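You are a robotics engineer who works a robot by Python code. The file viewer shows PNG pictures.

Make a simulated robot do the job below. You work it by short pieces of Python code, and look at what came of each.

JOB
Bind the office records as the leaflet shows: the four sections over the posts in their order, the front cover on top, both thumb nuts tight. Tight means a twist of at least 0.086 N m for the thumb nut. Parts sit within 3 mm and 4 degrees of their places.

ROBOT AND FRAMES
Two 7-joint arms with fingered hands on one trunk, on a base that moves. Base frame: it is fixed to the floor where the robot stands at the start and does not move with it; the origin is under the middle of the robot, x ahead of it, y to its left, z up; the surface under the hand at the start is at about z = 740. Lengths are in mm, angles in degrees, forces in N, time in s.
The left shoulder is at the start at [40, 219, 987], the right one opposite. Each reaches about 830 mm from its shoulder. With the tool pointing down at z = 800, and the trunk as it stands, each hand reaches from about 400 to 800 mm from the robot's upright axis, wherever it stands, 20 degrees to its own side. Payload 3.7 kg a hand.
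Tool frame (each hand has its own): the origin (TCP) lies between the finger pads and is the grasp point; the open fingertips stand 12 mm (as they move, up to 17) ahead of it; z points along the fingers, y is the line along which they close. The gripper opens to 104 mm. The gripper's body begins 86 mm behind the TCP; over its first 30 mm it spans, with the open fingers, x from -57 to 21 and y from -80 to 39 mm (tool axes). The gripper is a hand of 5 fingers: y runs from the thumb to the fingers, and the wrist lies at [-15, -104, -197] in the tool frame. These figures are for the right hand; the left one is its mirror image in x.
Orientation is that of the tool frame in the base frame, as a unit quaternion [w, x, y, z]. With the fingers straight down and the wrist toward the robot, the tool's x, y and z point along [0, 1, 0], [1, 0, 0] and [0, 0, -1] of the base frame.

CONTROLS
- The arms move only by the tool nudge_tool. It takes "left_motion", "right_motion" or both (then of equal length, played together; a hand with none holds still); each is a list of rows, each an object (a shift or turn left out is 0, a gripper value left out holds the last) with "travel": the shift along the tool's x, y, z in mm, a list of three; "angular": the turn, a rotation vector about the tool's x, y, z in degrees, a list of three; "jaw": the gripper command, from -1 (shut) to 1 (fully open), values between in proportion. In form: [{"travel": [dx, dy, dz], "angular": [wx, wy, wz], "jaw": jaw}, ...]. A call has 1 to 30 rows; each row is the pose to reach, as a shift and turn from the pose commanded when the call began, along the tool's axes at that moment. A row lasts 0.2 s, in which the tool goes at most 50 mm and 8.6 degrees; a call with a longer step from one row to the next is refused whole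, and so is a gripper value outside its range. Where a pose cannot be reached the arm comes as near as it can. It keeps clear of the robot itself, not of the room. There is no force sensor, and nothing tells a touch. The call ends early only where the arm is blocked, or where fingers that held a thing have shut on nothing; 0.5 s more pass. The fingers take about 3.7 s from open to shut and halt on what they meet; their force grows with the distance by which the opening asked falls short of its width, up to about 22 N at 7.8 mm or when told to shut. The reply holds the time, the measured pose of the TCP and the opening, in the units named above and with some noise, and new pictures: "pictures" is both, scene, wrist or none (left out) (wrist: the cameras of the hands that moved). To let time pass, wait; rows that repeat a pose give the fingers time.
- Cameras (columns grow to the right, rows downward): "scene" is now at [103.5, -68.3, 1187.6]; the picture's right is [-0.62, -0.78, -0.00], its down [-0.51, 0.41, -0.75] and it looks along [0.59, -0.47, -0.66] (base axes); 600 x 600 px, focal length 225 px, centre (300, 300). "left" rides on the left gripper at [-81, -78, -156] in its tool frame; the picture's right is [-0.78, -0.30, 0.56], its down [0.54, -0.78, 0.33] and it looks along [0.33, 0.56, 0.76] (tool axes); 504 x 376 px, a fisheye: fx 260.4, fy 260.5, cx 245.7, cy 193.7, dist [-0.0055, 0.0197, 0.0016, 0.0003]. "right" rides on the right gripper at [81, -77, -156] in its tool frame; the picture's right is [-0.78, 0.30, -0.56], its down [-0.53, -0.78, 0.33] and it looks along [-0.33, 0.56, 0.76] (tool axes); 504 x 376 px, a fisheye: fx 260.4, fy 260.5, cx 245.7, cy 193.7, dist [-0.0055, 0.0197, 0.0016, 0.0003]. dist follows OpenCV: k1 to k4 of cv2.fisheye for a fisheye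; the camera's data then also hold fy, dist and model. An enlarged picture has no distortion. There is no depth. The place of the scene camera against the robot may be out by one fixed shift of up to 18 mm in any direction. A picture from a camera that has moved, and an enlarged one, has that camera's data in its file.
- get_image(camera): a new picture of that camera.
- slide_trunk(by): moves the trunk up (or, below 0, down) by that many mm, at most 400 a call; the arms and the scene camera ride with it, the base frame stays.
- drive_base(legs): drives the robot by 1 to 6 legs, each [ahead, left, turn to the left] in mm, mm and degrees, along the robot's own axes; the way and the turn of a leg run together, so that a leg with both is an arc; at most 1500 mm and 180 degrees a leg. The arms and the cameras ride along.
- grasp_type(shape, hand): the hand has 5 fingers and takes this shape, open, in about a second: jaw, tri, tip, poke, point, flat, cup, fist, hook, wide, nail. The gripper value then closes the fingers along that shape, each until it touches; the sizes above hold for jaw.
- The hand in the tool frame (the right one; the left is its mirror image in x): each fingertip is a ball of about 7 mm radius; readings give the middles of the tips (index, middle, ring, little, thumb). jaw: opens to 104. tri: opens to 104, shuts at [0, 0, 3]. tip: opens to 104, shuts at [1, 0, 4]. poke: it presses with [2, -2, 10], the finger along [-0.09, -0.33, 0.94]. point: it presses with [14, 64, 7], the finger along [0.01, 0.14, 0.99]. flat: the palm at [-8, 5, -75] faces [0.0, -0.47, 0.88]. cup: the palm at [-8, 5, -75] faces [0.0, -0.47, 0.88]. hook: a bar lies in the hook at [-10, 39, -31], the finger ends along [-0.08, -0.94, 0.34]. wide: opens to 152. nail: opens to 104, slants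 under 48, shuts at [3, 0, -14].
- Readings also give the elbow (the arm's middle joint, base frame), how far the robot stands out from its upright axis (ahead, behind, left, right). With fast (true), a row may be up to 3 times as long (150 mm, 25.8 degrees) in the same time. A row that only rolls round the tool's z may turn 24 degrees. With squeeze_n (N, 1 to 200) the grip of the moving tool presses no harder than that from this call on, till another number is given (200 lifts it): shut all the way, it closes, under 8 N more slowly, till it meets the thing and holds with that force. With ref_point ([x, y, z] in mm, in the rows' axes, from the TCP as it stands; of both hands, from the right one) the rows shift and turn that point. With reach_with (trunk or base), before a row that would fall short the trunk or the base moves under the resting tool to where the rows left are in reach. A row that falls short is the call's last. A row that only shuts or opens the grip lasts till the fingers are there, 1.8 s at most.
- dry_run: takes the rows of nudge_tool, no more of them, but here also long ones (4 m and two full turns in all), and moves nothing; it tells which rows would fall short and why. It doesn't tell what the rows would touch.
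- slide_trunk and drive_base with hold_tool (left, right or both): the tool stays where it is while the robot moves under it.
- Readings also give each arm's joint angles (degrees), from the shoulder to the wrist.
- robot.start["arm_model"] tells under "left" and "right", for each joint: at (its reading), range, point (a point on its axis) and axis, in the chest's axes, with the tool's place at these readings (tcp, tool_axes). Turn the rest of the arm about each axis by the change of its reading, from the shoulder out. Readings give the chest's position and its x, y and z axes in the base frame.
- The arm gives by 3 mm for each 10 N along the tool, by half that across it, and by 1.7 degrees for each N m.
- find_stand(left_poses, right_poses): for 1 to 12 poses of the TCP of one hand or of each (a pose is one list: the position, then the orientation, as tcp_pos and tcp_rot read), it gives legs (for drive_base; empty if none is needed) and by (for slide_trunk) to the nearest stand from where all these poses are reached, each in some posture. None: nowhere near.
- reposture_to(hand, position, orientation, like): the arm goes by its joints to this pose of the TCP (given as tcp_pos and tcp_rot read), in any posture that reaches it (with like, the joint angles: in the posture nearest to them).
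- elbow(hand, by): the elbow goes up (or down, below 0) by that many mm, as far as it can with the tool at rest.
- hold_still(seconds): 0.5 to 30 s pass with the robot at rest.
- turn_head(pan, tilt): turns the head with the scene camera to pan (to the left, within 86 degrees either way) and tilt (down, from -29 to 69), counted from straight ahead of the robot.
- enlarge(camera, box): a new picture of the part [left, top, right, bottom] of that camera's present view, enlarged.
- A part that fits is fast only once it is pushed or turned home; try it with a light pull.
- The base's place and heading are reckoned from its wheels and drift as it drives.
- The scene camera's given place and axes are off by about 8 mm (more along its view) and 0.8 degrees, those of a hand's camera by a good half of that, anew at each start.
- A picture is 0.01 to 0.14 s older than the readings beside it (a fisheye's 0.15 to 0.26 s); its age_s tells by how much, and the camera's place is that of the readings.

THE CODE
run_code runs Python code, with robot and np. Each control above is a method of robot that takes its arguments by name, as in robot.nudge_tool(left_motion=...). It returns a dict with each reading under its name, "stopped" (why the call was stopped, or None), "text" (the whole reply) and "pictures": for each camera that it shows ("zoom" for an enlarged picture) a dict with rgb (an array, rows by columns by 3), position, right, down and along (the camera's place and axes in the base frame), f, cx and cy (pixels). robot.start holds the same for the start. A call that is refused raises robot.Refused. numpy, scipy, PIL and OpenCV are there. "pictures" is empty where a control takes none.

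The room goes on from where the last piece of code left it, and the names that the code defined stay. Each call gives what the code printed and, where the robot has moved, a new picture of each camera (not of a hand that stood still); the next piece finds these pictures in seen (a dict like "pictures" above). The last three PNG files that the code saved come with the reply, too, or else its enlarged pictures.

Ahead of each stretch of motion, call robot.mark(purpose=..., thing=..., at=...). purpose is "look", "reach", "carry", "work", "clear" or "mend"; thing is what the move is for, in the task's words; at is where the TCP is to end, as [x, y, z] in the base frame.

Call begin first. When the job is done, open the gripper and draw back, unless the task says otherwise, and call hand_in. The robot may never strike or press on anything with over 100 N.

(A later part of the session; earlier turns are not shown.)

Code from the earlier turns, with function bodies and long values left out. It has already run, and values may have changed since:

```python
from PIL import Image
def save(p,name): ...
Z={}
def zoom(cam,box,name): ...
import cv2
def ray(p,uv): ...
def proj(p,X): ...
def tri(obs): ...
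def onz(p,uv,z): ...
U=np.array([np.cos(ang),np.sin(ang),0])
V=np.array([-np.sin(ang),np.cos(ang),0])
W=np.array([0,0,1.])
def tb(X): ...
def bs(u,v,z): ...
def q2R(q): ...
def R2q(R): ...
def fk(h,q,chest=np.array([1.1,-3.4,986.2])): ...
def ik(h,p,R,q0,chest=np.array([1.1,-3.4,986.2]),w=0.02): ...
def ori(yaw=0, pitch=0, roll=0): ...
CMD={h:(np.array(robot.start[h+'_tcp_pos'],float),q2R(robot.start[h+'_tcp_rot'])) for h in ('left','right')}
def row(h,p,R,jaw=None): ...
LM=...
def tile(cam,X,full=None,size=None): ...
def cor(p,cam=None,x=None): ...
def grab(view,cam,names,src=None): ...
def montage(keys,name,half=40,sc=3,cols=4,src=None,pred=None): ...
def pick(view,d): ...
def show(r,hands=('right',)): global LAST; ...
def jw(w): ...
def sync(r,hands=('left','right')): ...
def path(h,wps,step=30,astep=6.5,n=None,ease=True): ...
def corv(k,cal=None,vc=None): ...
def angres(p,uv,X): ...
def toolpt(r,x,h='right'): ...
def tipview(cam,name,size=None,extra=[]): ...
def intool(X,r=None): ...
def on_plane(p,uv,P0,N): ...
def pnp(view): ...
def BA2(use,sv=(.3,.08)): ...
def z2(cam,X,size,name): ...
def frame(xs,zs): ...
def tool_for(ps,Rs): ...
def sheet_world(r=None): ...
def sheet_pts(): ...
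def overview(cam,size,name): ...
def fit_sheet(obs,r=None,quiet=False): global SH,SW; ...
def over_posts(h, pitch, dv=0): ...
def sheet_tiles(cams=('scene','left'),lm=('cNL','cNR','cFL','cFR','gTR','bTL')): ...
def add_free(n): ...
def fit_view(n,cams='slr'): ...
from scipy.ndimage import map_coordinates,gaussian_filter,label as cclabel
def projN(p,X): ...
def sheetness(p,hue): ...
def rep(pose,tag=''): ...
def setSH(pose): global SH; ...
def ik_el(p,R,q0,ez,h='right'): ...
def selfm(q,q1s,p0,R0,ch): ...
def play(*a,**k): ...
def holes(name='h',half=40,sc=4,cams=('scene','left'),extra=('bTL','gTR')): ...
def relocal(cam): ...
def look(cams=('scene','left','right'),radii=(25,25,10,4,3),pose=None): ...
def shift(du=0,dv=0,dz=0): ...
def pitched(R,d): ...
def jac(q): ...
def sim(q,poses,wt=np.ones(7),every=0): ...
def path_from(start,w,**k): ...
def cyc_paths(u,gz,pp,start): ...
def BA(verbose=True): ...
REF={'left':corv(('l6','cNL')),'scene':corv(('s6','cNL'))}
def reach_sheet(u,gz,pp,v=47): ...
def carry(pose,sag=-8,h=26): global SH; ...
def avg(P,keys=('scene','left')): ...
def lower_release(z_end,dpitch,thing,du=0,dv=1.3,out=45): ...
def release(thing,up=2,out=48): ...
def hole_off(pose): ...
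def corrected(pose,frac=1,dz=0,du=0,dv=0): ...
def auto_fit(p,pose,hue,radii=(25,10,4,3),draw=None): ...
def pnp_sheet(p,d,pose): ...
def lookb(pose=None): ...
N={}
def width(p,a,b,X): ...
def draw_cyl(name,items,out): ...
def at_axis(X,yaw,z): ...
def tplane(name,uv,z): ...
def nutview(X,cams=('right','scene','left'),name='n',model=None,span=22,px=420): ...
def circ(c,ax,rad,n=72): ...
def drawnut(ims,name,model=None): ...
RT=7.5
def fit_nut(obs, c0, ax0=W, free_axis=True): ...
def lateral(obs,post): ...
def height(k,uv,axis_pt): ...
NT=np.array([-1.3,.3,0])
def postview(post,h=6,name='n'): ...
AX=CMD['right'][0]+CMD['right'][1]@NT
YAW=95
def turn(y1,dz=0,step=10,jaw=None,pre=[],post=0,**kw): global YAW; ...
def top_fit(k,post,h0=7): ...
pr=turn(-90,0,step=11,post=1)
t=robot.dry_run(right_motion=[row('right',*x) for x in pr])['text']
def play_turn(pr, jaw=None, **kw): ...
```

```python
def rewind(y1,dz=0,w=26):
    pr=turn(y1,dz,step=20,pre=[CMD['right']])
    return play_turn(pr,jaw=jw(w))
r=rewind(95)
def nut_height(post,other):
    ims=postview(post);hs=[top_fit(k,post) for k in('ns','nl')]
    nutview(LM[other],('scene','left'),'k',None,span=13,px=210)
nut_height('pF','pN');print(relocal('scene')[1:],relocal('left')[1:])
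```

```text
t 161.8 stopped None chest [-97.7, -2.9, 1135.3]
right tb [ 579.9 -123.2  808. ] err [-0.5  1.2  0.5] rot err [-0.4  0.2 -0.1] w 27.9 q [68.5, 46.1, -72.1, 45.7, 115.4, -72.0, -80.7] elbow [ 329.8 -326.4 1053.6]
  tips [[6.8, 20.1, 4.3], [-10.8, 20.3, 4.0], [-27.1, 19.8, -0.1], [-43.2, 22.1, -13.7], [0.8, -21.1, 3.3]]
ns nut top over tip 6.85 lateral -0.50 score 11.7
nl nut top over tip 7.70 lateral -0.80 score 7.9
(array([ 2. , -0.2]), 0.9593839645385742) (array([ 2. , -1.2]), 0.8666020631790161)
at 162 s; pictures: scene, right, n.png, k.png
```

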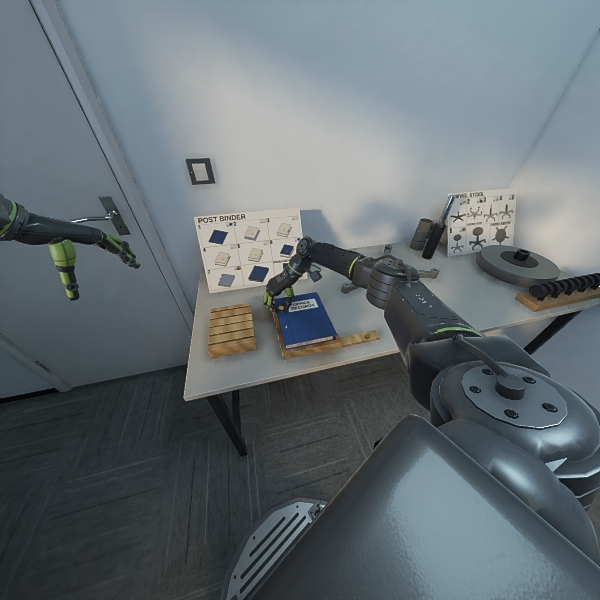

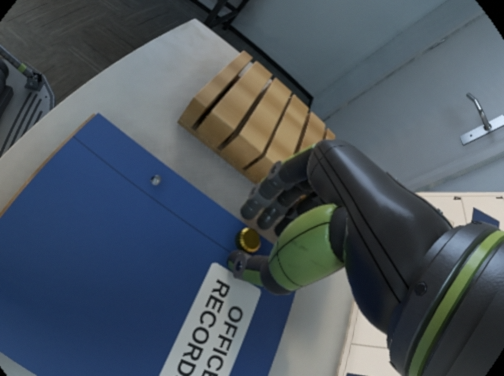

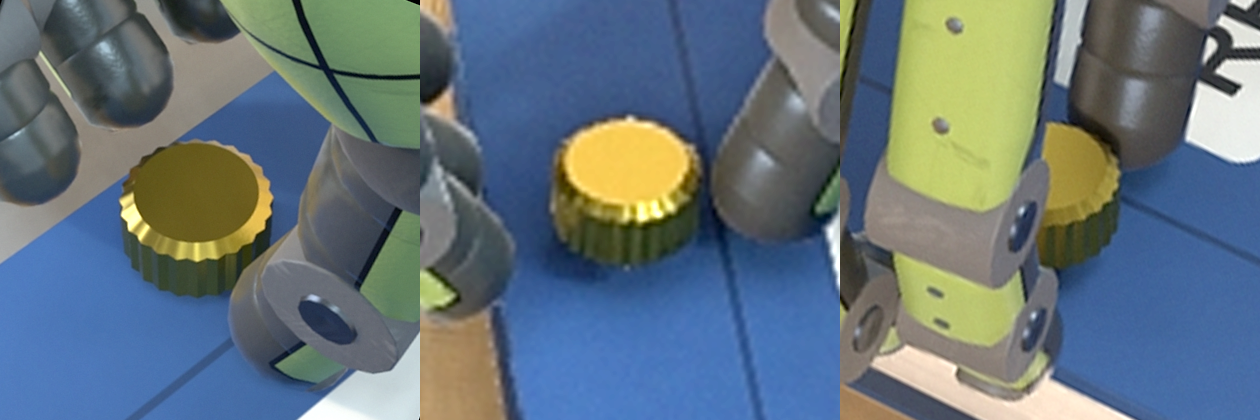

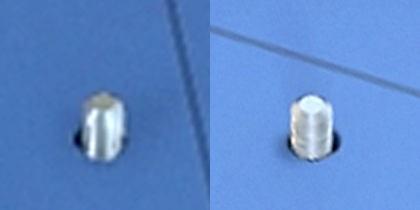

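```python
HREF={}
def hmeas(post,other,cam='scene'):
    # nut top against a fixed patch, both in one enlargement
    X=(LM[post]+LM[other])/2
    p=cor(tile(cam,X,cor(robot.get_image(camera=cam)['pictures'][cam],cam),60 if cam=='scene' else 56));p.update({k:REF[cam][k] for k in('position','right','down','along')})
    out={}
    for nm,Y,hh in(('nut',LM[post]+6*W,15),('ref',LM[other]-1.5*W if other=='pN' else LM[other]+2*W,14)):
        a=Y-p['position'];L=np.linalg.norm(a);a/=L;rt=np.cross(a,W);rt/=np.linalg.norm(rt);dn=np.cross(a,rt)
        g=np.arange(-hh,hh,.1);gx,gy=np.meshgrid(g,g);uv=projN(p,(Y+gx[...,None]*rt+gy[...,None]*dn).reshape(-1,3)).reshape(len(g),len(g),2).astype(np.float32)-.5
        out[nm]=cv2.remap(p['rgb'],uv[...,0],uv[...,1],cv2.INTER_CUBIC).astype(np.float32);k=-dn[2]
    key=(post,cam)
    if key not in HREF:HREF[key]=out
    res={}
    for nm,(hx,hy) in(('nut',(90,100)),('ref',(22,30) if other=='pN' else(100,100))):
        f=(lambda x:np.clip((x[...,0]-x[...,2])/(x.sum(2)+20),-.15,.15)) if nm=='nut' or other=='pF' else(lambda x:x[...,0]/x[...,2].mean())
        a=f(HREF[key][nm]);b=f(out[nm]);c=a.shape[0]//2
        cc=cv2.matchTemplate(b,a[c-hy:c+hy,c-hx:c+hx].copy(),cv2.TM_CCOEFF_NORMED);j,i=np.unravel_index(cc.argmax(),cc.shape);res[nm]=((i-(c-hx))*.1,(j-(c-hy))*.1,cc.max())
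    drop=(res['nut'][1]-res['ref'][1])/k
    print(cam,'drop %.2f'%drop,{k_:np.round(v,2).tolist() for k_,v in res.items()});return drop
hmeas('pF','pN')
def stroke(y1,dz=-.4,sq=8,step=14):
    pr=turn(y1,dz,step=step,pre=[CMD['right']])
    return play_turn(pr,jaw=-1,squeeze_n=sq)
print(robot.dry_run(right_motion=[row('right',*at_axis(AX,y,806)) for y in list(range(95,-106,-20))+list(range(-90,111,20))])['text'][:200])
r=stroke(-100);postview('pF',name='k')
r=rewind(95);postview('pF');hmeas('pF','pN')
```

```text
scene drop 0.00 {'nut': [0.0, 0.0, 1.0], 'ref': [0.0, 0.0, 1.0]}
right hand would fall short: row 10, 11, 12, 13 (row 10: the arm is stretched; short by 2.0 mm and 162.0 degrees; another posture of the arm reaches the last pose; with reach_with the robot looks for 
t 166.5 stopped None chest [-98.4, -1.2, 1135.4]
right tb [ 583.4 -125.2  808.8] err [ 0.4 -1.3  1.7] rot err [-0.5  0.3 -0.1] w 8.1 q [72.8, 19.7, -73.2, 32.9, 46.0, -109.3, 134.7] elbow [ 341.1 -177.8 1050.3]
  tips [[6.0, 12.2, 3.8], [-10.8, 10.9, 4.2], [-28.3, 5.9, 0.5], [-42.8, 8.4, -13.2], [1.3, -12.5, 2.9]]
t 170.4 stopped None chest [-96.3, -2.1, 1136.5]
right tb [ 577.3 -122.5  807.8] err [-3.   1.9  0.7] rot err [-0.5  0.3 -0.3] w 26.5 q [68.2, 46.1, -71.6, 46.0, 115.0, -72.1, -80.4] elbow [ 326.9 -324.4 1055.5]
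  tips [[6.3, 19.8, 3.9], [-11.2, 20.4, 2.8], [-28.1, 19.9, -0.2], [-43.1, 22.4, -12.6], [-0.4, -21.5, 2.9]]
scene drop 0.45 {'nut': [0.0, 0.2, 0.99], 'ref': [0.0, -0.1, 0.99]}
at 170 s; pictures: scene, k.png, n.png
```

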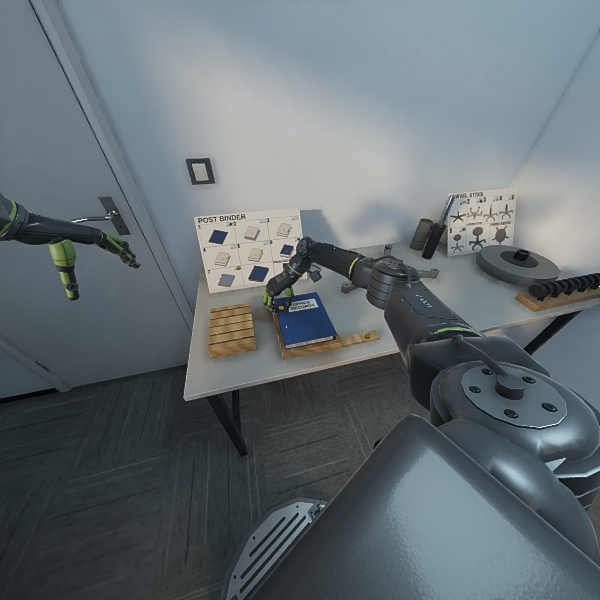

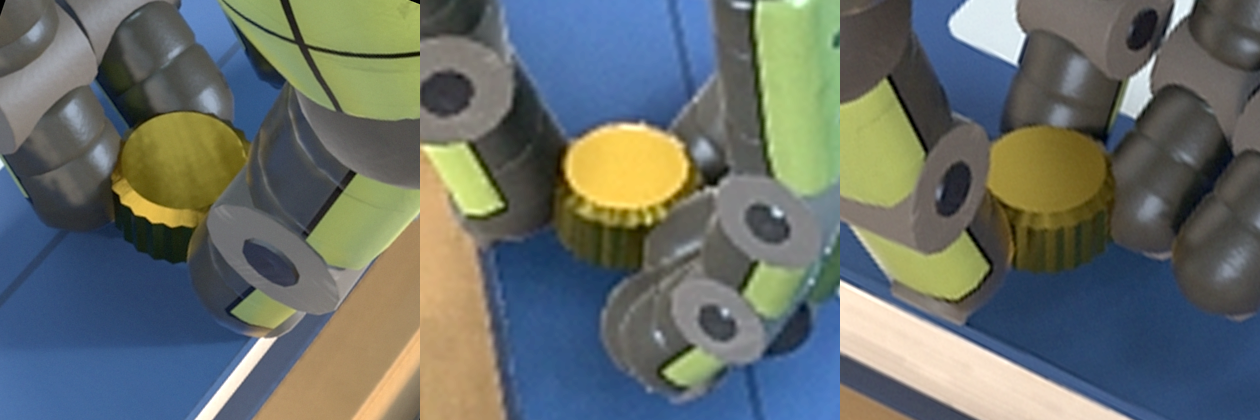

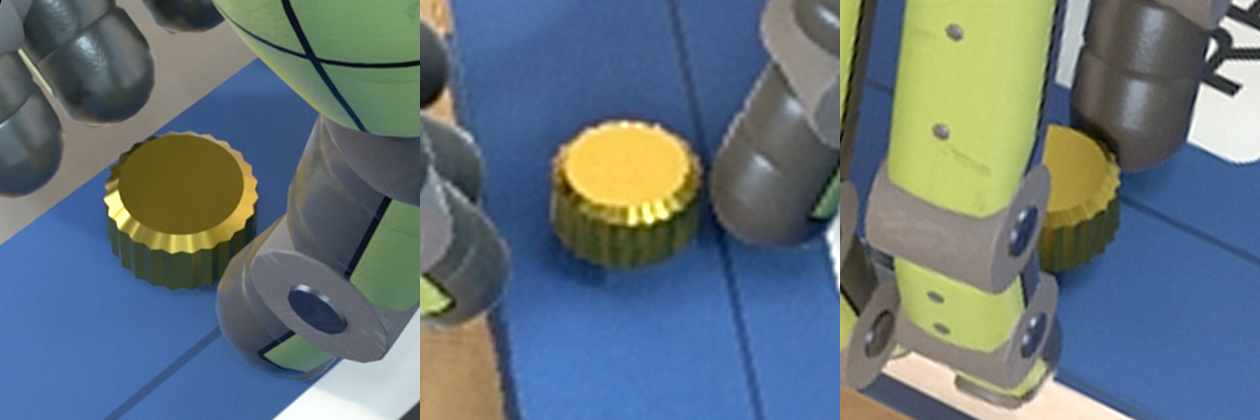

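```python
AX=AX+bs(0,-1.2,0)
def cycle(post,other,ya,yb,zmin=804.6,dz=-.32,sq=8):
    z=CMD['right'][0][2];g=at_axis(AX,YAW,z)
    pre=[g] if np.linalg.norm(g[0]-CMD['right'][0])<.05 else [g,g]
    r=play_turn(turn(yb,max(dz,zmin-z),step=16,pre=pre),jaw=-1,squeeze_n=sq);postview(post,name='k')
    r=rewind(ya);postview(post);return hmeas(post,other)
drops=[0.45]
for i in range(3):
    drops.append(cycle('pF','pN',100,-98))
    if drops[-1]-drops[-2]<.2:break
print(np.round(drops,2).tolist())
```

```text
t 174.0 stopped None chest [-98.1, -1.0, 1136.4]
right tb [ 583.  -125.8  808.5] err [ 0.  -0.7  1.7] rot err [ 0.   0.  -0.2] w 8.4 q [71.1, 20.8, -68.8, 36.2, 41.9, -110.3, 133.0] elbow [ 339.  -185.1 1043.5]
  tips [[6.9, 9.9, 4.0], [-10.9, 10.9, 4.5], [-27.7, 5.9, 0.2], [-42.5, 6.6, -12.5], [-0.8, -13.4, 3.0]]
t 177.9 stopped None chest [-98.5, -1.4, 1136.3]
right tb [ 579.9 -124.6  807.7] err [-0.5  1.1  0.9] rot err [-0.3  0.2 -0.2] w 26.5 q [68.2, 42.9, -68.2, 39.9, 112.6, -77.6, -86.8] elbow [ 331.4 -312.7 1049. ]
  tips [[6.2, 19.5, 3.7], [-10.7, 20.6, 3.3], [-27.1, 20.8, -0.9], [-42.6, 22.1, -12.7], [0.7, -19.8, 2.4]]
scene drop 0.90 {'nut': [0.1, 0.9, 0.99], 'ref': [0.0, 0.3, 0.98]}
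t 182.4 stopped None chest [-98.3, -1.1, 1136.1]
right tb [ 582.1 -125.4  807.5] err [-0.8 -0.4  1. ] rot err [-0.5 -0.6 -0.3] w 7.4 q [70.8, 20.2, -66.9, 35.1, 39.8, -110.8, 131.7] elbow [ 339.2 -183.9 1045.4]
  tips [[6.6, 10.4, 3.7], [-10.5, 8.1, 3.7], [-28.1, 3.8, -0.1], [-42.3, 5.3, -11.9], [0.9, -14.4, 3.2]]
t 186.3 stopped None chest [-98.5, -1.4, 1136.5]
right tb [ 579.7 -124.9  807.6] err [-0.8  0.9  1.1] rot err [-0.2  0.4 -0.1] w 27.9 q [68.0, 42.6, -67.5, 39.7, 111.8, -77.8, -86.6] elbow [ 333.8 -306.  1050.2]
  tips [[6.2, 20.6, 3.8], [-11.1, 20.8, 4.0], [-28.1, 21.2, -0.1], [-42.4, 23.1, -12.1], [0.7, -21.2, 3.2]]
scene drop 1.49 {'nut': [0.0, 1.5, 0.99], 'ref': [0.0, 0.5, 0.97]}
t 190.9 stopped None chest [-98.6, -1.0, 1136.4]
right tb [ 581.8 -125.   807.2] err [-1.1  0.1  1.1] rot err [-0.2 -0.6 -0.7] w 8.8 q [70.5, 20.2, -66.1, 35.5, 39.2, -110.8, 131.5] elbow [ 341.4 -187.  1044. ]
  tips [[7.2, 12.2, 3.6], [-10.5, 9.5, 4.2], [-27.0, 4.6, 1.3], [-42.4, 7.3, -12.0], [1.0, -13.0, 2.8]]
t 194.8 stopped None chest [-97.7, -1.4, 1136.5]
right tb [ 579.8 -125.6  807.9] err [-0.6  0.2  1.8] rot err [-0.1  0.4 -0.3] w 25.3 q [68.5, 42.9, -69.1, 39.7, 113.0, -77.6, -87.0] elbow [ 334.  -309.3 1054. ]
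  tips [[5.6, 17.0, 2.6], [-11.2, 19.9, 4.1], [-26.9, 19.7, -0.6], [-42.1, 22.5, -11.2], [1.4, -17.9, 1.3]]
scene drop 1.79 {'nut': [-0.2, 1.9, 0.97], 'ref': [-0.2, 0.7, 0.97]}
[0.45, 0.9, 1.49, 1.79]
at 195 s; pictures: scene, right, k.png, n.png
```

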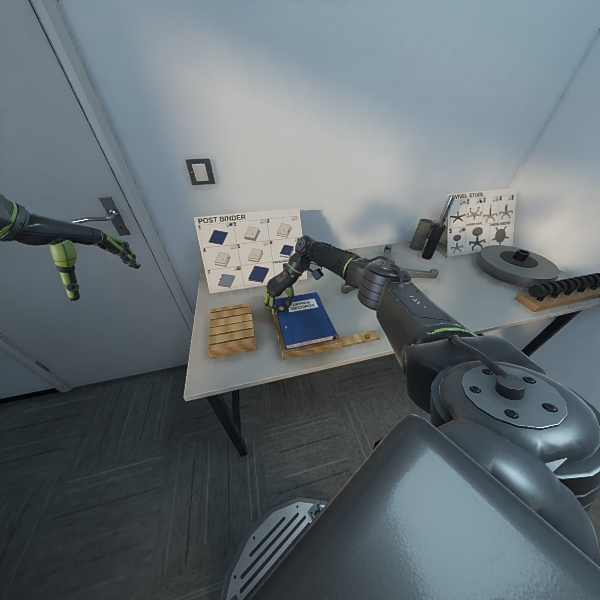

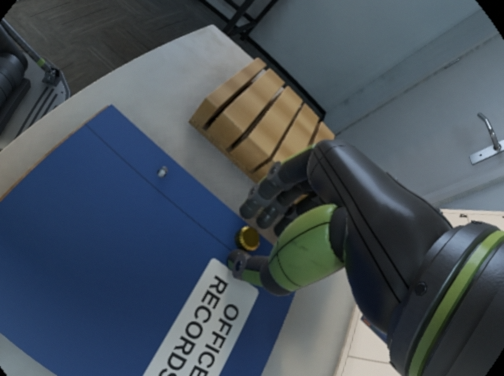

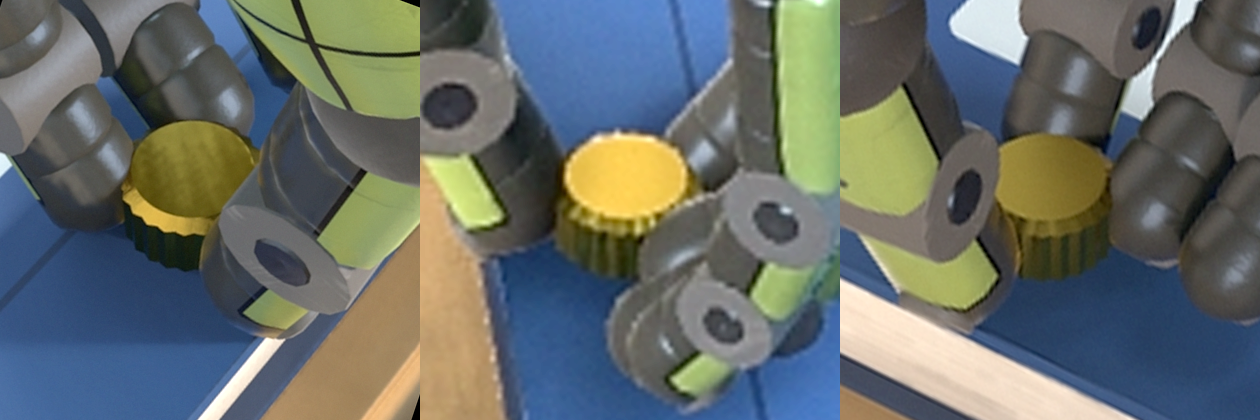

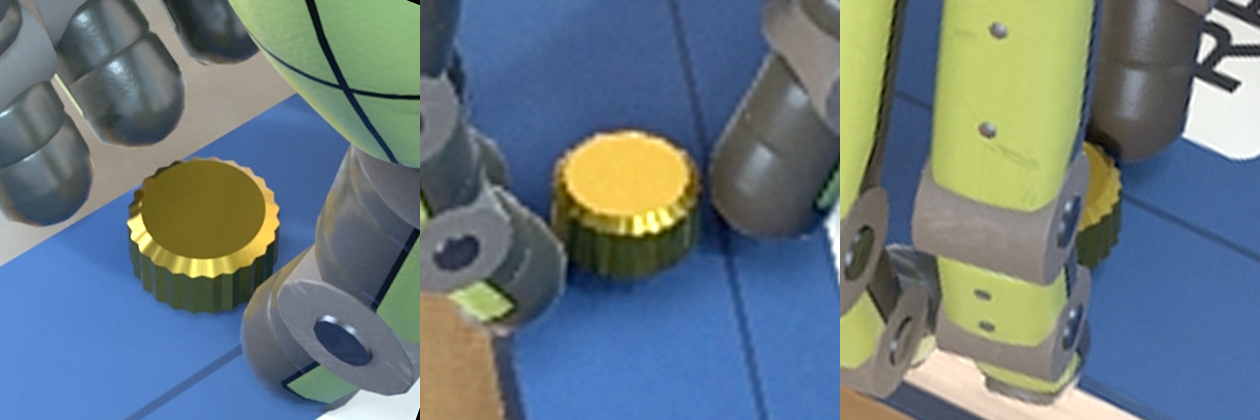

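```python
def rewind(y1,dz=0,w=28):
    return play_turn(turn(y1,dz,step=21,pre=[CMD['right']]),jaw=jw(w))
_show=show
def show(r,hands=('right',)):
    global LAST
    if QUIET:LAST=r;print('t',r['time'],'z',r['right_tcp_pos'][2],'w',r['right_grip_width'],[r['right_fingertips'][i] for i in(0,1,4)])
    else:_show(r,hands)
QUIET=True
for i in range(4):
    drops.append(cycle('pF','pN',100,-98,dz=-.45,zmin=804.2))
    if drops[-1]-drops[-2]<.2:break
print(np.round(drops,2).tolist(),CMD['right'][0][2]);top_fit('ns','pF',5)
```

```text
t 199.1 z 807.6 w 9.2 [[7.0, 11.8, 4.2], [-10.9, 11.5, 3.7], [3.4, -12.7, 3.1]]
t 203.0 z 808.6 w 28.0 [[5.9, 21.1, 3.6], [-11.3, 21.0, 4.2], [-0.6, -22.4, 2.6]]
scene drop 2.39 {'nut': [0.0, 1.7, 0.99], 'ref': [0.0, 0.1, 0.99]}
t 207.5 z 807.2 w 8.8 [[7.1, 11.4, 4.2], [-11.7, 9.8, 2.8], [0.4, -14.5, 3.3]]
t 211.4 z 808.6 w 29.6 [[6.2, 21.0, 3.7], [-10.5, 20.8, 3.6], [1.4, -20.5, 3.6]]
scene drop 2.84 {'nut': [0.0, 2.3, 0.99], 'ref': [0.0, 0.4, 0.98]}
t 216.4 z 806.6 w 8.8 [[5.8, 15.1, 3.2], [-11.5, 10.2, 4.3], [1.7, -12.1, 3.4]]
t 221.3 z 807.4 w 30.1 [[6.5, 21.0, 4.0], [-11.0, 20.7, 3.7], [1.9, -24.3, 3.3]]
scene drop 3.28 {'nut': [0.0, 1.9, 0.99], 'ref': [-0.1, -0.3, 0.98]}
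t 226.4 z 807.3 w 7.7 [[6.1, 10.7, 2.1], [-10.9, 9.5, 2.8], [-12.3, -0.4, -0.8]]
t 230.1 z 808.6 w 29.0 [[6.5, 21.9, 3.0], [-10.8, 21.1, 3.7], [1.7, -20.5, 2.5]]
scene drop 3.43 {'nut': [-0.1, 2.6, 0.98], 'ref': [-0.2, 0.3, 0.98]}
[0.45, 0.9, 1.49, 1.79, 2.39, 2.84, 3.28, 3.43] 804.3399999999997
ns nut top over tip 3.25 lateral -0.55 score 12.9
at 230 s; pictures: scene, right, k.png, n.png
```

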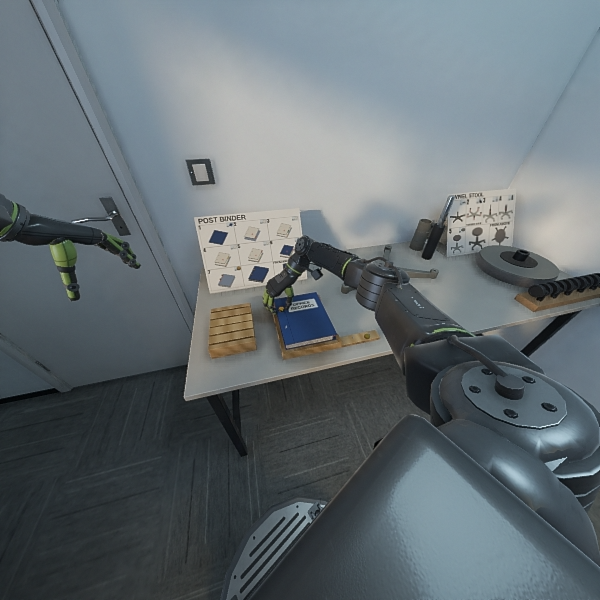

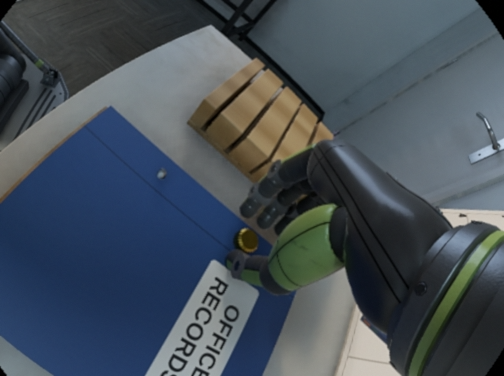

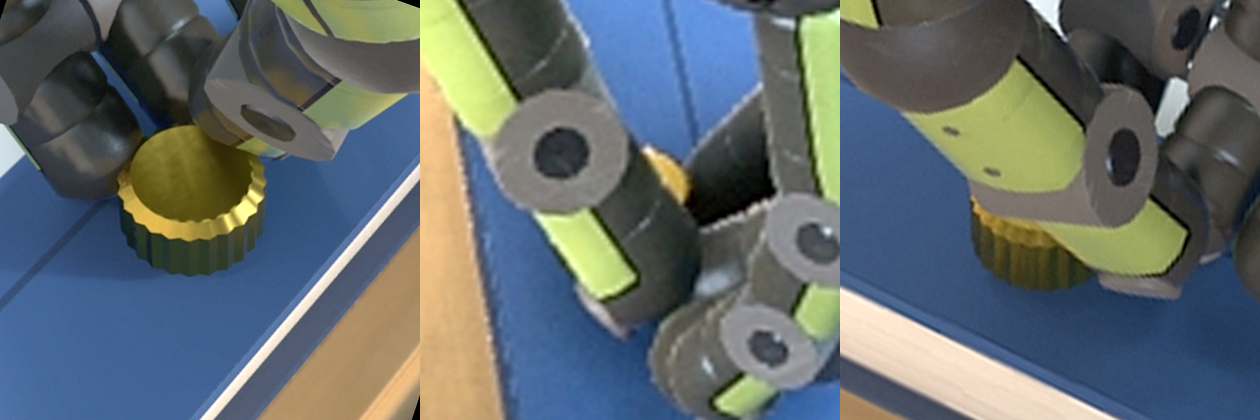

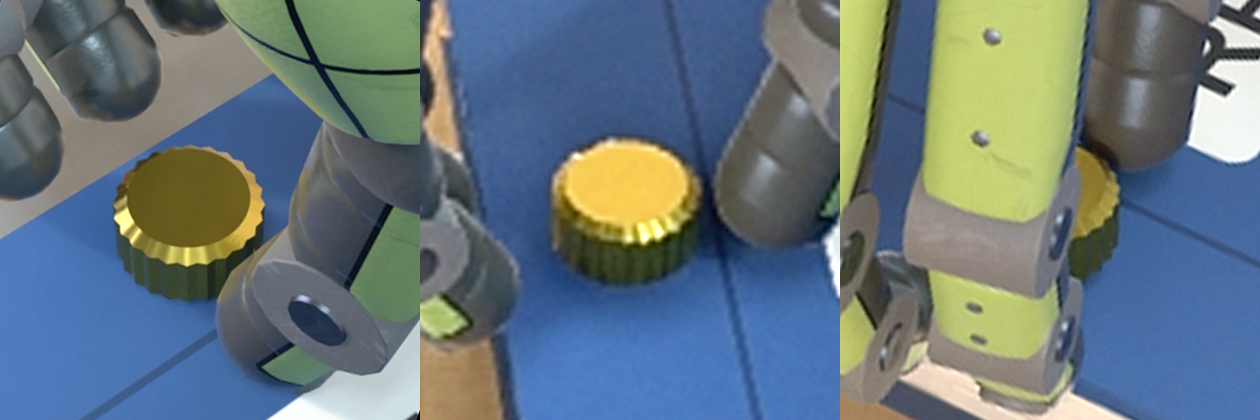

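```python
def knurl(post,other,tag=''):
    # nut's turn (modulo one rib) against the line between the posts, from the right camera
    full=cor(robot.get_image(camera='right')['pictures']['right'],'right')
    nutview(LM[post],('right',),'q',None,span=20,px=400);p=Z['qr'];g=gaussian_filter(p['rgb'].astype(float),(1,1,0))
    def samp(X):q=projN(p,X)-.5;return np.array([map_coordinates(g[...,c],q[:,::-1].T,order=1) for c in range(3)]).T
    def score(a,b):
        c=LM[post]+bs(a,b,3.2);A,B,I=samp(circ(c,W,RT-.25)),samp(circ(c,W,RT+.35)),samp(circ(c,W,4.));gold=I[:,0]-I[:,2]>20
        if gold.sum()<20:return 0
        m=np.median(I[gold],0);return float((np.exp(-(np.linalg.norm(A-m,axis=1)/35)**2)*np.minimum(np.linalg.norm(A-B,axis=1),35)).mean())
    s=max((score(a,b),a,b) for a in np.arange(-7,7,.4) for b in np.arange(-7,7,.4))
    s=max((score(a,b),a,b) for a in s[1]+np.arange(-.4,.41,.07) for b in s[2]+np.arange(-.4,.41,.07))
    c=LM[post]+bs(s[1],s[2],3.2);th=np.radians(np.arange(0,360,.5));D=np.cos(th)[:,None]*U+np.sin(th)[:,None]*V
    h=p['position']-c;az=np.degrees(np.arctan2(h@V,h@U))
    prof=[(r_,0) for r_ in np.arange(6.5,7.5,.1)]+[(7.5+1.9*t,1.7*t) for t in np.arange(0,1,.04)]+[(9.3,1.7+t) for t in np.arange(0,10,.12)]
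    img=np.array([samp(c+r_*D-z*W) for r_,z in prof]).astype(np.uint8)
    print(tag,'nut in tool',intool(c),'camera azimuth %.0f'%az);return img
KN=[knurl('pF','pN')]
NT0=NT.copy();NT=np.array([-9.3,-.7,0]);QUIET=False
def tpose(yaw,z,pit=-3):
    R=ori(yaw,pit);return np.array([AX[0],AX[1],z])-R@NT,R
robot.mark(purpose='work',thing='thumb nut',at=[float(x) for x in tpose(80,806)[0]])
g=tpose(100,806);pr=path('right',[g],n=3)+[g]
r=play(right=pr,jaw=[jw(28)]*3+[-1],squeeze_n=200)
KN.append(knurl('pF','pN'));postview('pF');Image.fromarray(np.vstack(KN)).resize((1440,len(KN)*119)).save('kn.png')
```

```text
nut in tool [-1.9 -1.3  4.6] camera azimuth -125
t 233.2 stopped None chest [-99.0, -2.3, 1136.1]
right tb [ 572.2 -128.   808.3] err [-0.2 -1.9  2.3] rot err [ 0.1 -0.1 -0.3] w 5.6 q [65.9, 45.1, -66.0, 42.8, 114.1, -77.2, -87.3] elbow [ 328.4 -321.6 1047. ]
  tips [[5.9, -0.3, 1.4], [-11.1, 15.0, 4.8], [-27.5, 4.6, 1.3], [-43.4, 6.2, -12.3], [1.2, -8.9, 1.5]]
 nut in tool [-8.7  1.8  4.5] camera azimuth -124
at 233 s; pictures: scene, right, q.png, n.png, kn.png
```

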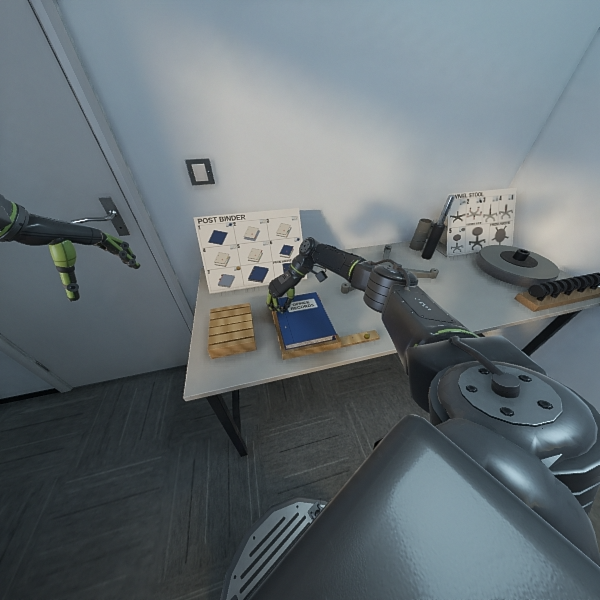

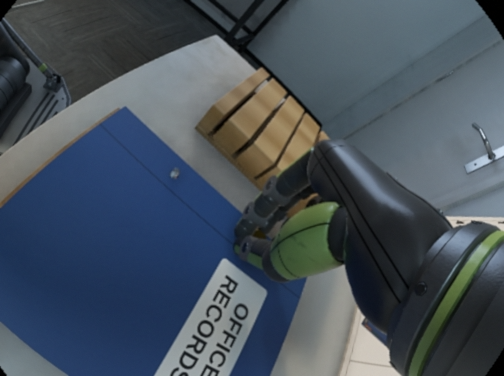

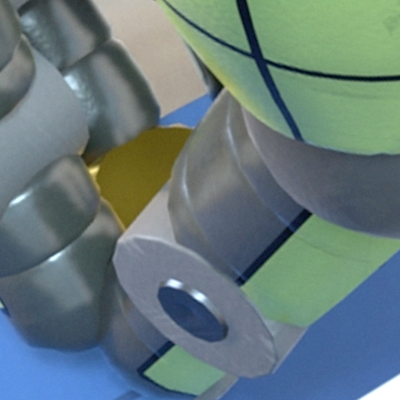

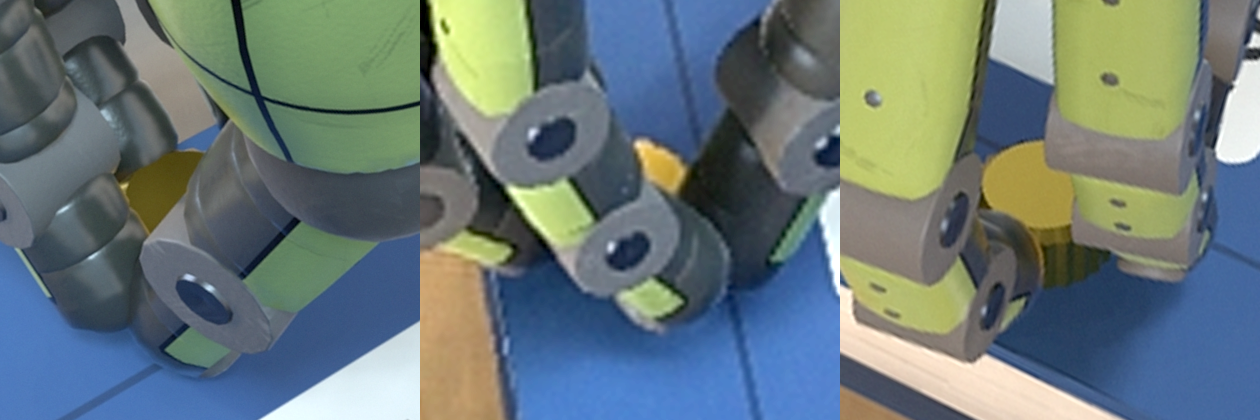

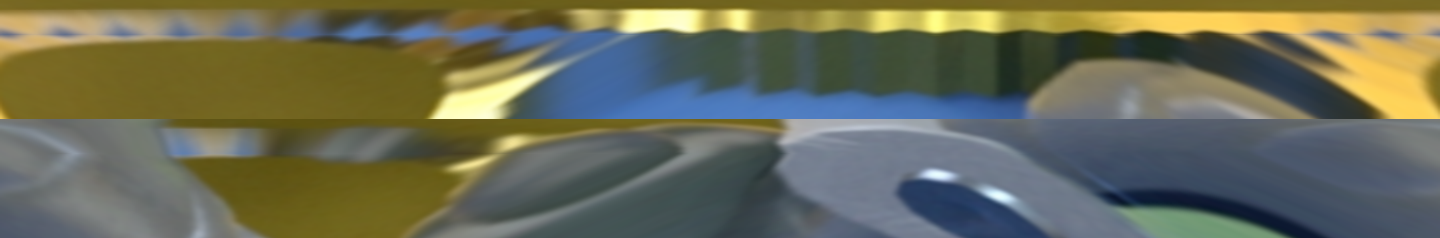

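```python
def ribview(post,cams=('left','scene','right')):
    ims=nutview(LM[post]-1*W,cams,'q',None,span=14,px=336);return np.hstack([Z[k]['rgb'] for k in ims])
RV=[ribview('pF')]
pr=[tpose(y,806) for y in(98,94.5,91,88.5,88,88)];YAW=88
r=play(right=pr,jaw=-1);RV.append(ribview('pF'));Image.fromarray(np.vstack(RV)).save('kn.png')
```

```text
t 234.7 stopped None chest [-101.0, -1.5, 1135.7]
right tb [ 570.8 -125.5  807.1] err [-1.6 -1.3  1.1] rot err [ 0.1  0.5 -0.6] w 5.1 q [64.0, 50.9, -68.2, 54.3, 114.8, -66.0, -73.1] elbow [ 316.5 -353.8 1047.6]
  tips [[5.9, 0.9, 1.5], [-11.0, 13.7, 3.9], [-27.9, 4.6, -0.3], [-43.4, 6.2, -12.3], [-0.1, -8.1, 2.0]]
at 235 s; pictures: scene, right, q.png, kn.png
```

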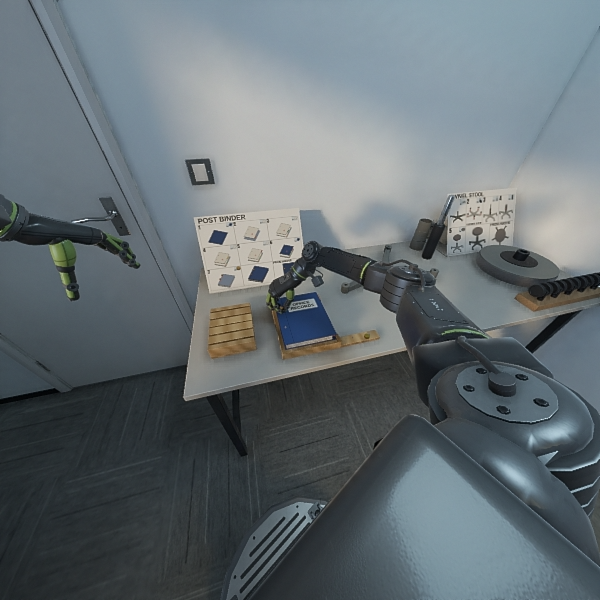

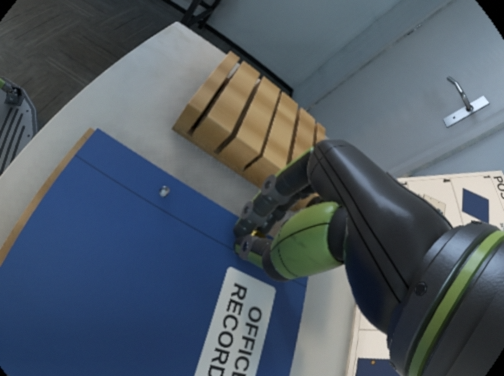

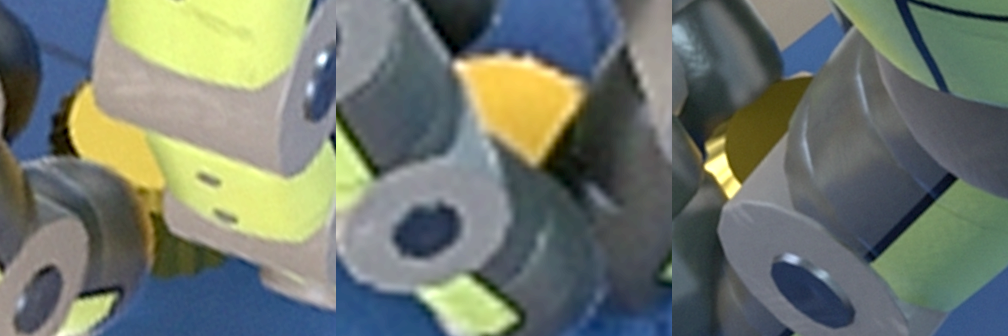

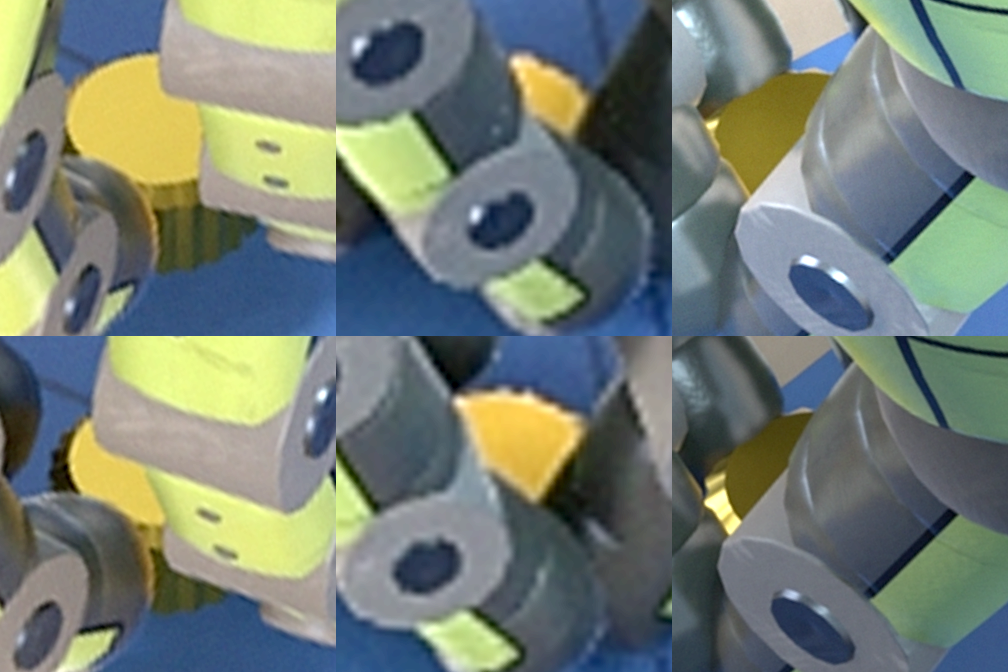

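```python
RV=RV[-1:]
for y1 in(76,64):
    pr=[tpose(YAW+(y1-YAW)*t,806) for t in(.17,.46,.75,.96,1,1)];YAW=y1
    r=play(right=pr,jaw=-1);RV.append(ribview('pF'))
Image.fromarray(np.vstack(RV)).save('kn.png')
```

```text
t 236.2 stopped None chest [-101.4, -1.3, 1135.7]
right tb [ 570.3 -123.8  807.1] err [-2.5 -1.6  1.1] rot err [ 0.1  0.6 -0.6] w 4.5 q [62.0, 55.6, -69.2, 64.6, 110.5, -55.1, -57.0] elbow [ 305.3 -377.5 1052. ]
  tips [[4.1, 0.6, 1.1], [-9.7, 14.2, 3.2], [-28.4, 4.6, -0.8], [-43.0, 6.3, -12.0], [-1.5, -7.8, 1.9]]
t 237.9 stopped None chest [-99.4, -0.8, 1135.2]
right tb [ 569.9 -119.9  808.3] err [-3.7  0.6  2.3] rot err [ 0.3  0.4 -0.8] w 3.4 q [61.9, 58.9, -72.1, 73.1, 102.0, -45.8, -37.8] elbow [ 297.1 -391.4 1058.3]
  tips [[3.4, 0.4, 1.4], [-11.6, 11.9, 3.0], [-28.4, 4.6, -0.8], [-43.0, 6.3, -12.0], [-2.0, -7.8, 2.7]]
at 238 s; pictures: scene, right, q.png, kn.png
```

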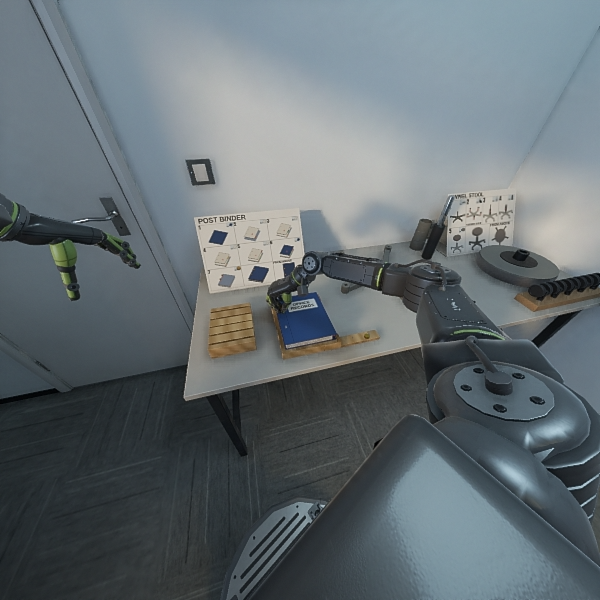

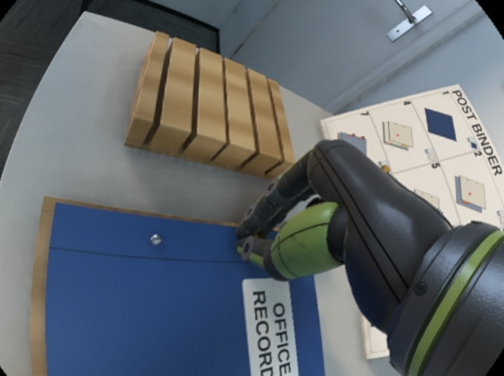

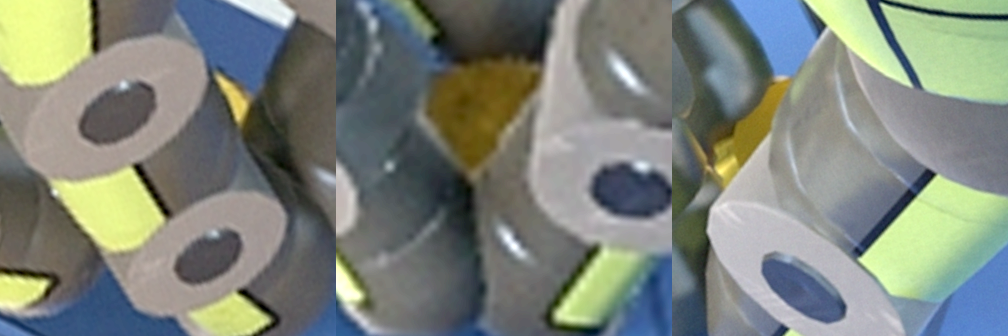

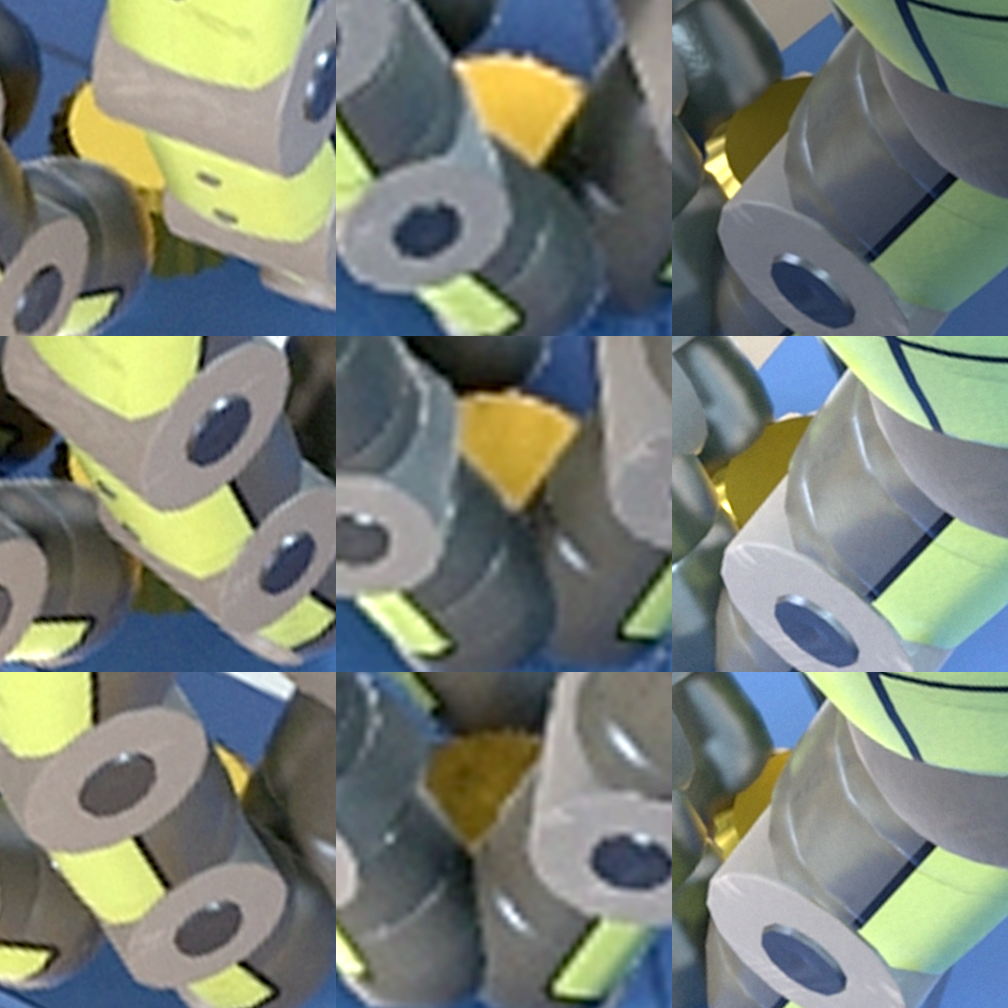

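```python
robot.mark(purpose='clear',thing='thumb nut',at=[float(x) for x in shift(0,0,25)[0]])
g=shift(-1,0,.7)
r=play(right=[g,g],jaw=jw(26),squeeze_n=8);print(r['right_grip_width'])
KN=[KN[0],knurl('pF','pN')];Image.fromarray(np.vstack(KN)).resize((1440,len(KN)*119)).save('kn.png')
NT=np.array([-2.0,0.3,0.])
robot.mark(purpose='reach',thing='thumb nut',at=[float(x) for x in at_axis(N['nut2'],72,762.5)[0]])
pr=path('right',[(shift(0,0,20)[0],ori(65,-2)),(bs(510,-240,842),ori(68)),(at_axis(N['nut2'],72,818)[0]+bs(6,12,0),ori(72)),at_axis(N['nut2'],72,786)],step=26);pr+=[pr[-1]]
r=play(right=pr)
for c,s in(('right',110),('scene',50)):tipview(c,'t_'+c,s,extra=[N['nut2']])
hmeas('pF','pN')
```

```text
t 238.8 stopped None chest [-98.5, -1.0, 1135.9]
right tb [ 573.3 -117.5  807.9] err [0.7 3.  1.2] rot err [ 0.1  0.5 -0.3] w 23.4 q [62.0, 58.9, -72.0, 73.1, 101.9, -45.5, -37.4] elbow [ 297.1 -391.4 1058.3]
  tips [[3.1, 15.0, 4.3], [-11.2, 22.6, 3.7], [-28.1, 17.2, 0.3], [-42.8, 17.6, -12.0], [0.6, -18.5, 2.3]]
23.4
 nut in tool [-11.9  -0.9   3.8] camera azimuth -162
t 242.4 stopped None chest [-97.9, -3.0, 1136.7]
right tb [ 431.1 -382.7  784.5] err [ 1.1 -1.4 -1.5] rot err [-0.2  0.1 -0. ] w 26.2 q [46.4, 95.8, -81.8, 84.4, 145.9, -45.8, -91.5] elbow [ 168.5 -514.7 1148.6]
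  tips [[6.3, 17.8, 3.9], [-10.5, 19.6, 3.9], [-28.5, 21.6, 1.4], [-42.9, 23.0, -11.9], [0.7, -21.4, 3.2]]
scene drop 5.67 {'nut': [-1.4, 2.6, 0.98], 'ref': [-1.5, -1.2, 0.82]}
at 242 s; pictures: scene, right, kn.png, t_right.png, t_scene.png
```

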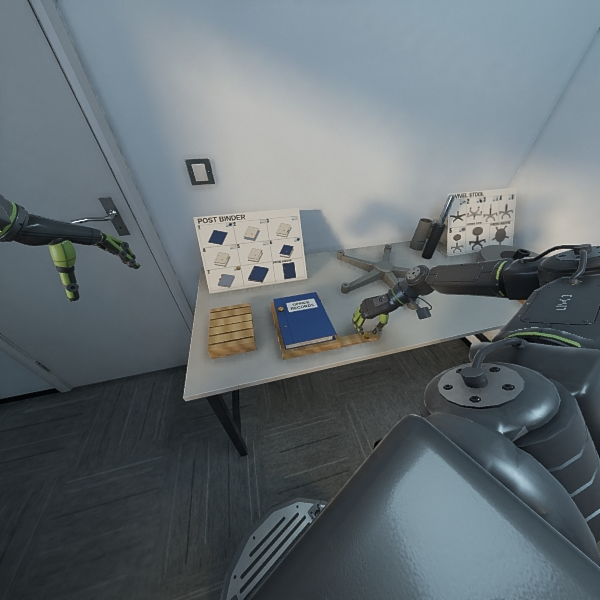

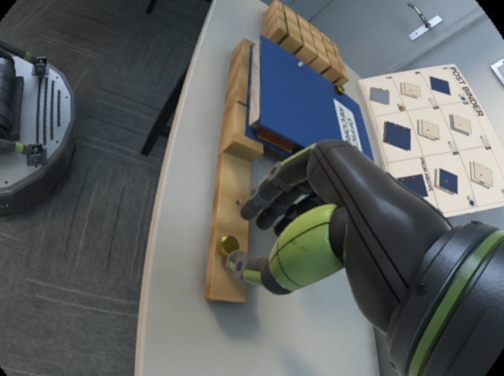

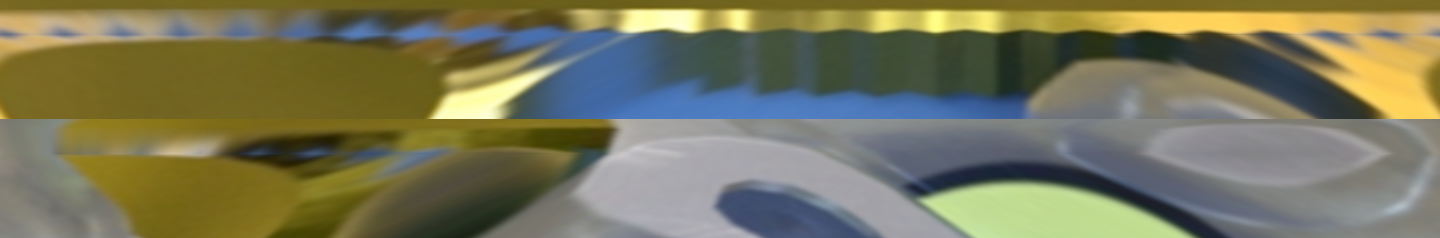

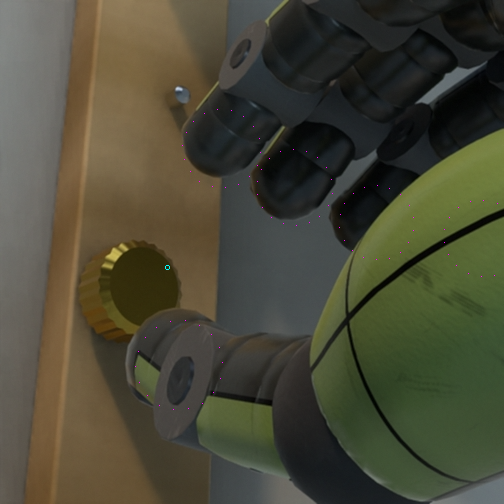

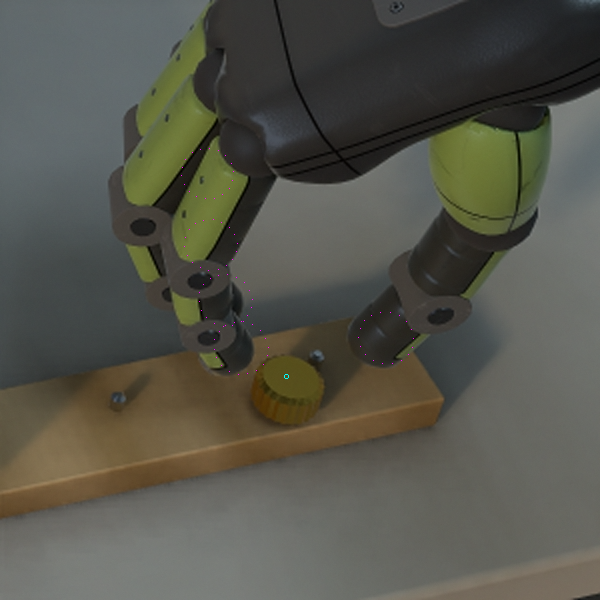

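```python
X,e=tri([('t_right',(143,284)),('t_scene',(288,377))]);print('nut',intool(X),tb(X),e)
for n,a,b in(('index',(221,139),(225,350)),('thumb',(171,356),(378,340))):
    X,e=tri([('t_right',a),('t_scene',b)]);print(n,intool(X),e)
z2('scene',bs(540,-160,785),75,'a');z2('left',bs(540,-130,785),110,'b');holes(half=36,extra=('cNL',))
```

```text
nut [-0.9 -1.  26.2] [ 431.6 -383.8  758.3] [2.2 2.2]
index [ 5.5 21.4  6.5] [0.3 0.3]
thumb [  1.1 -19.8   4.8] [0.7 0.7]
at 242 s; pictures: a.png, b.png, h.png
```

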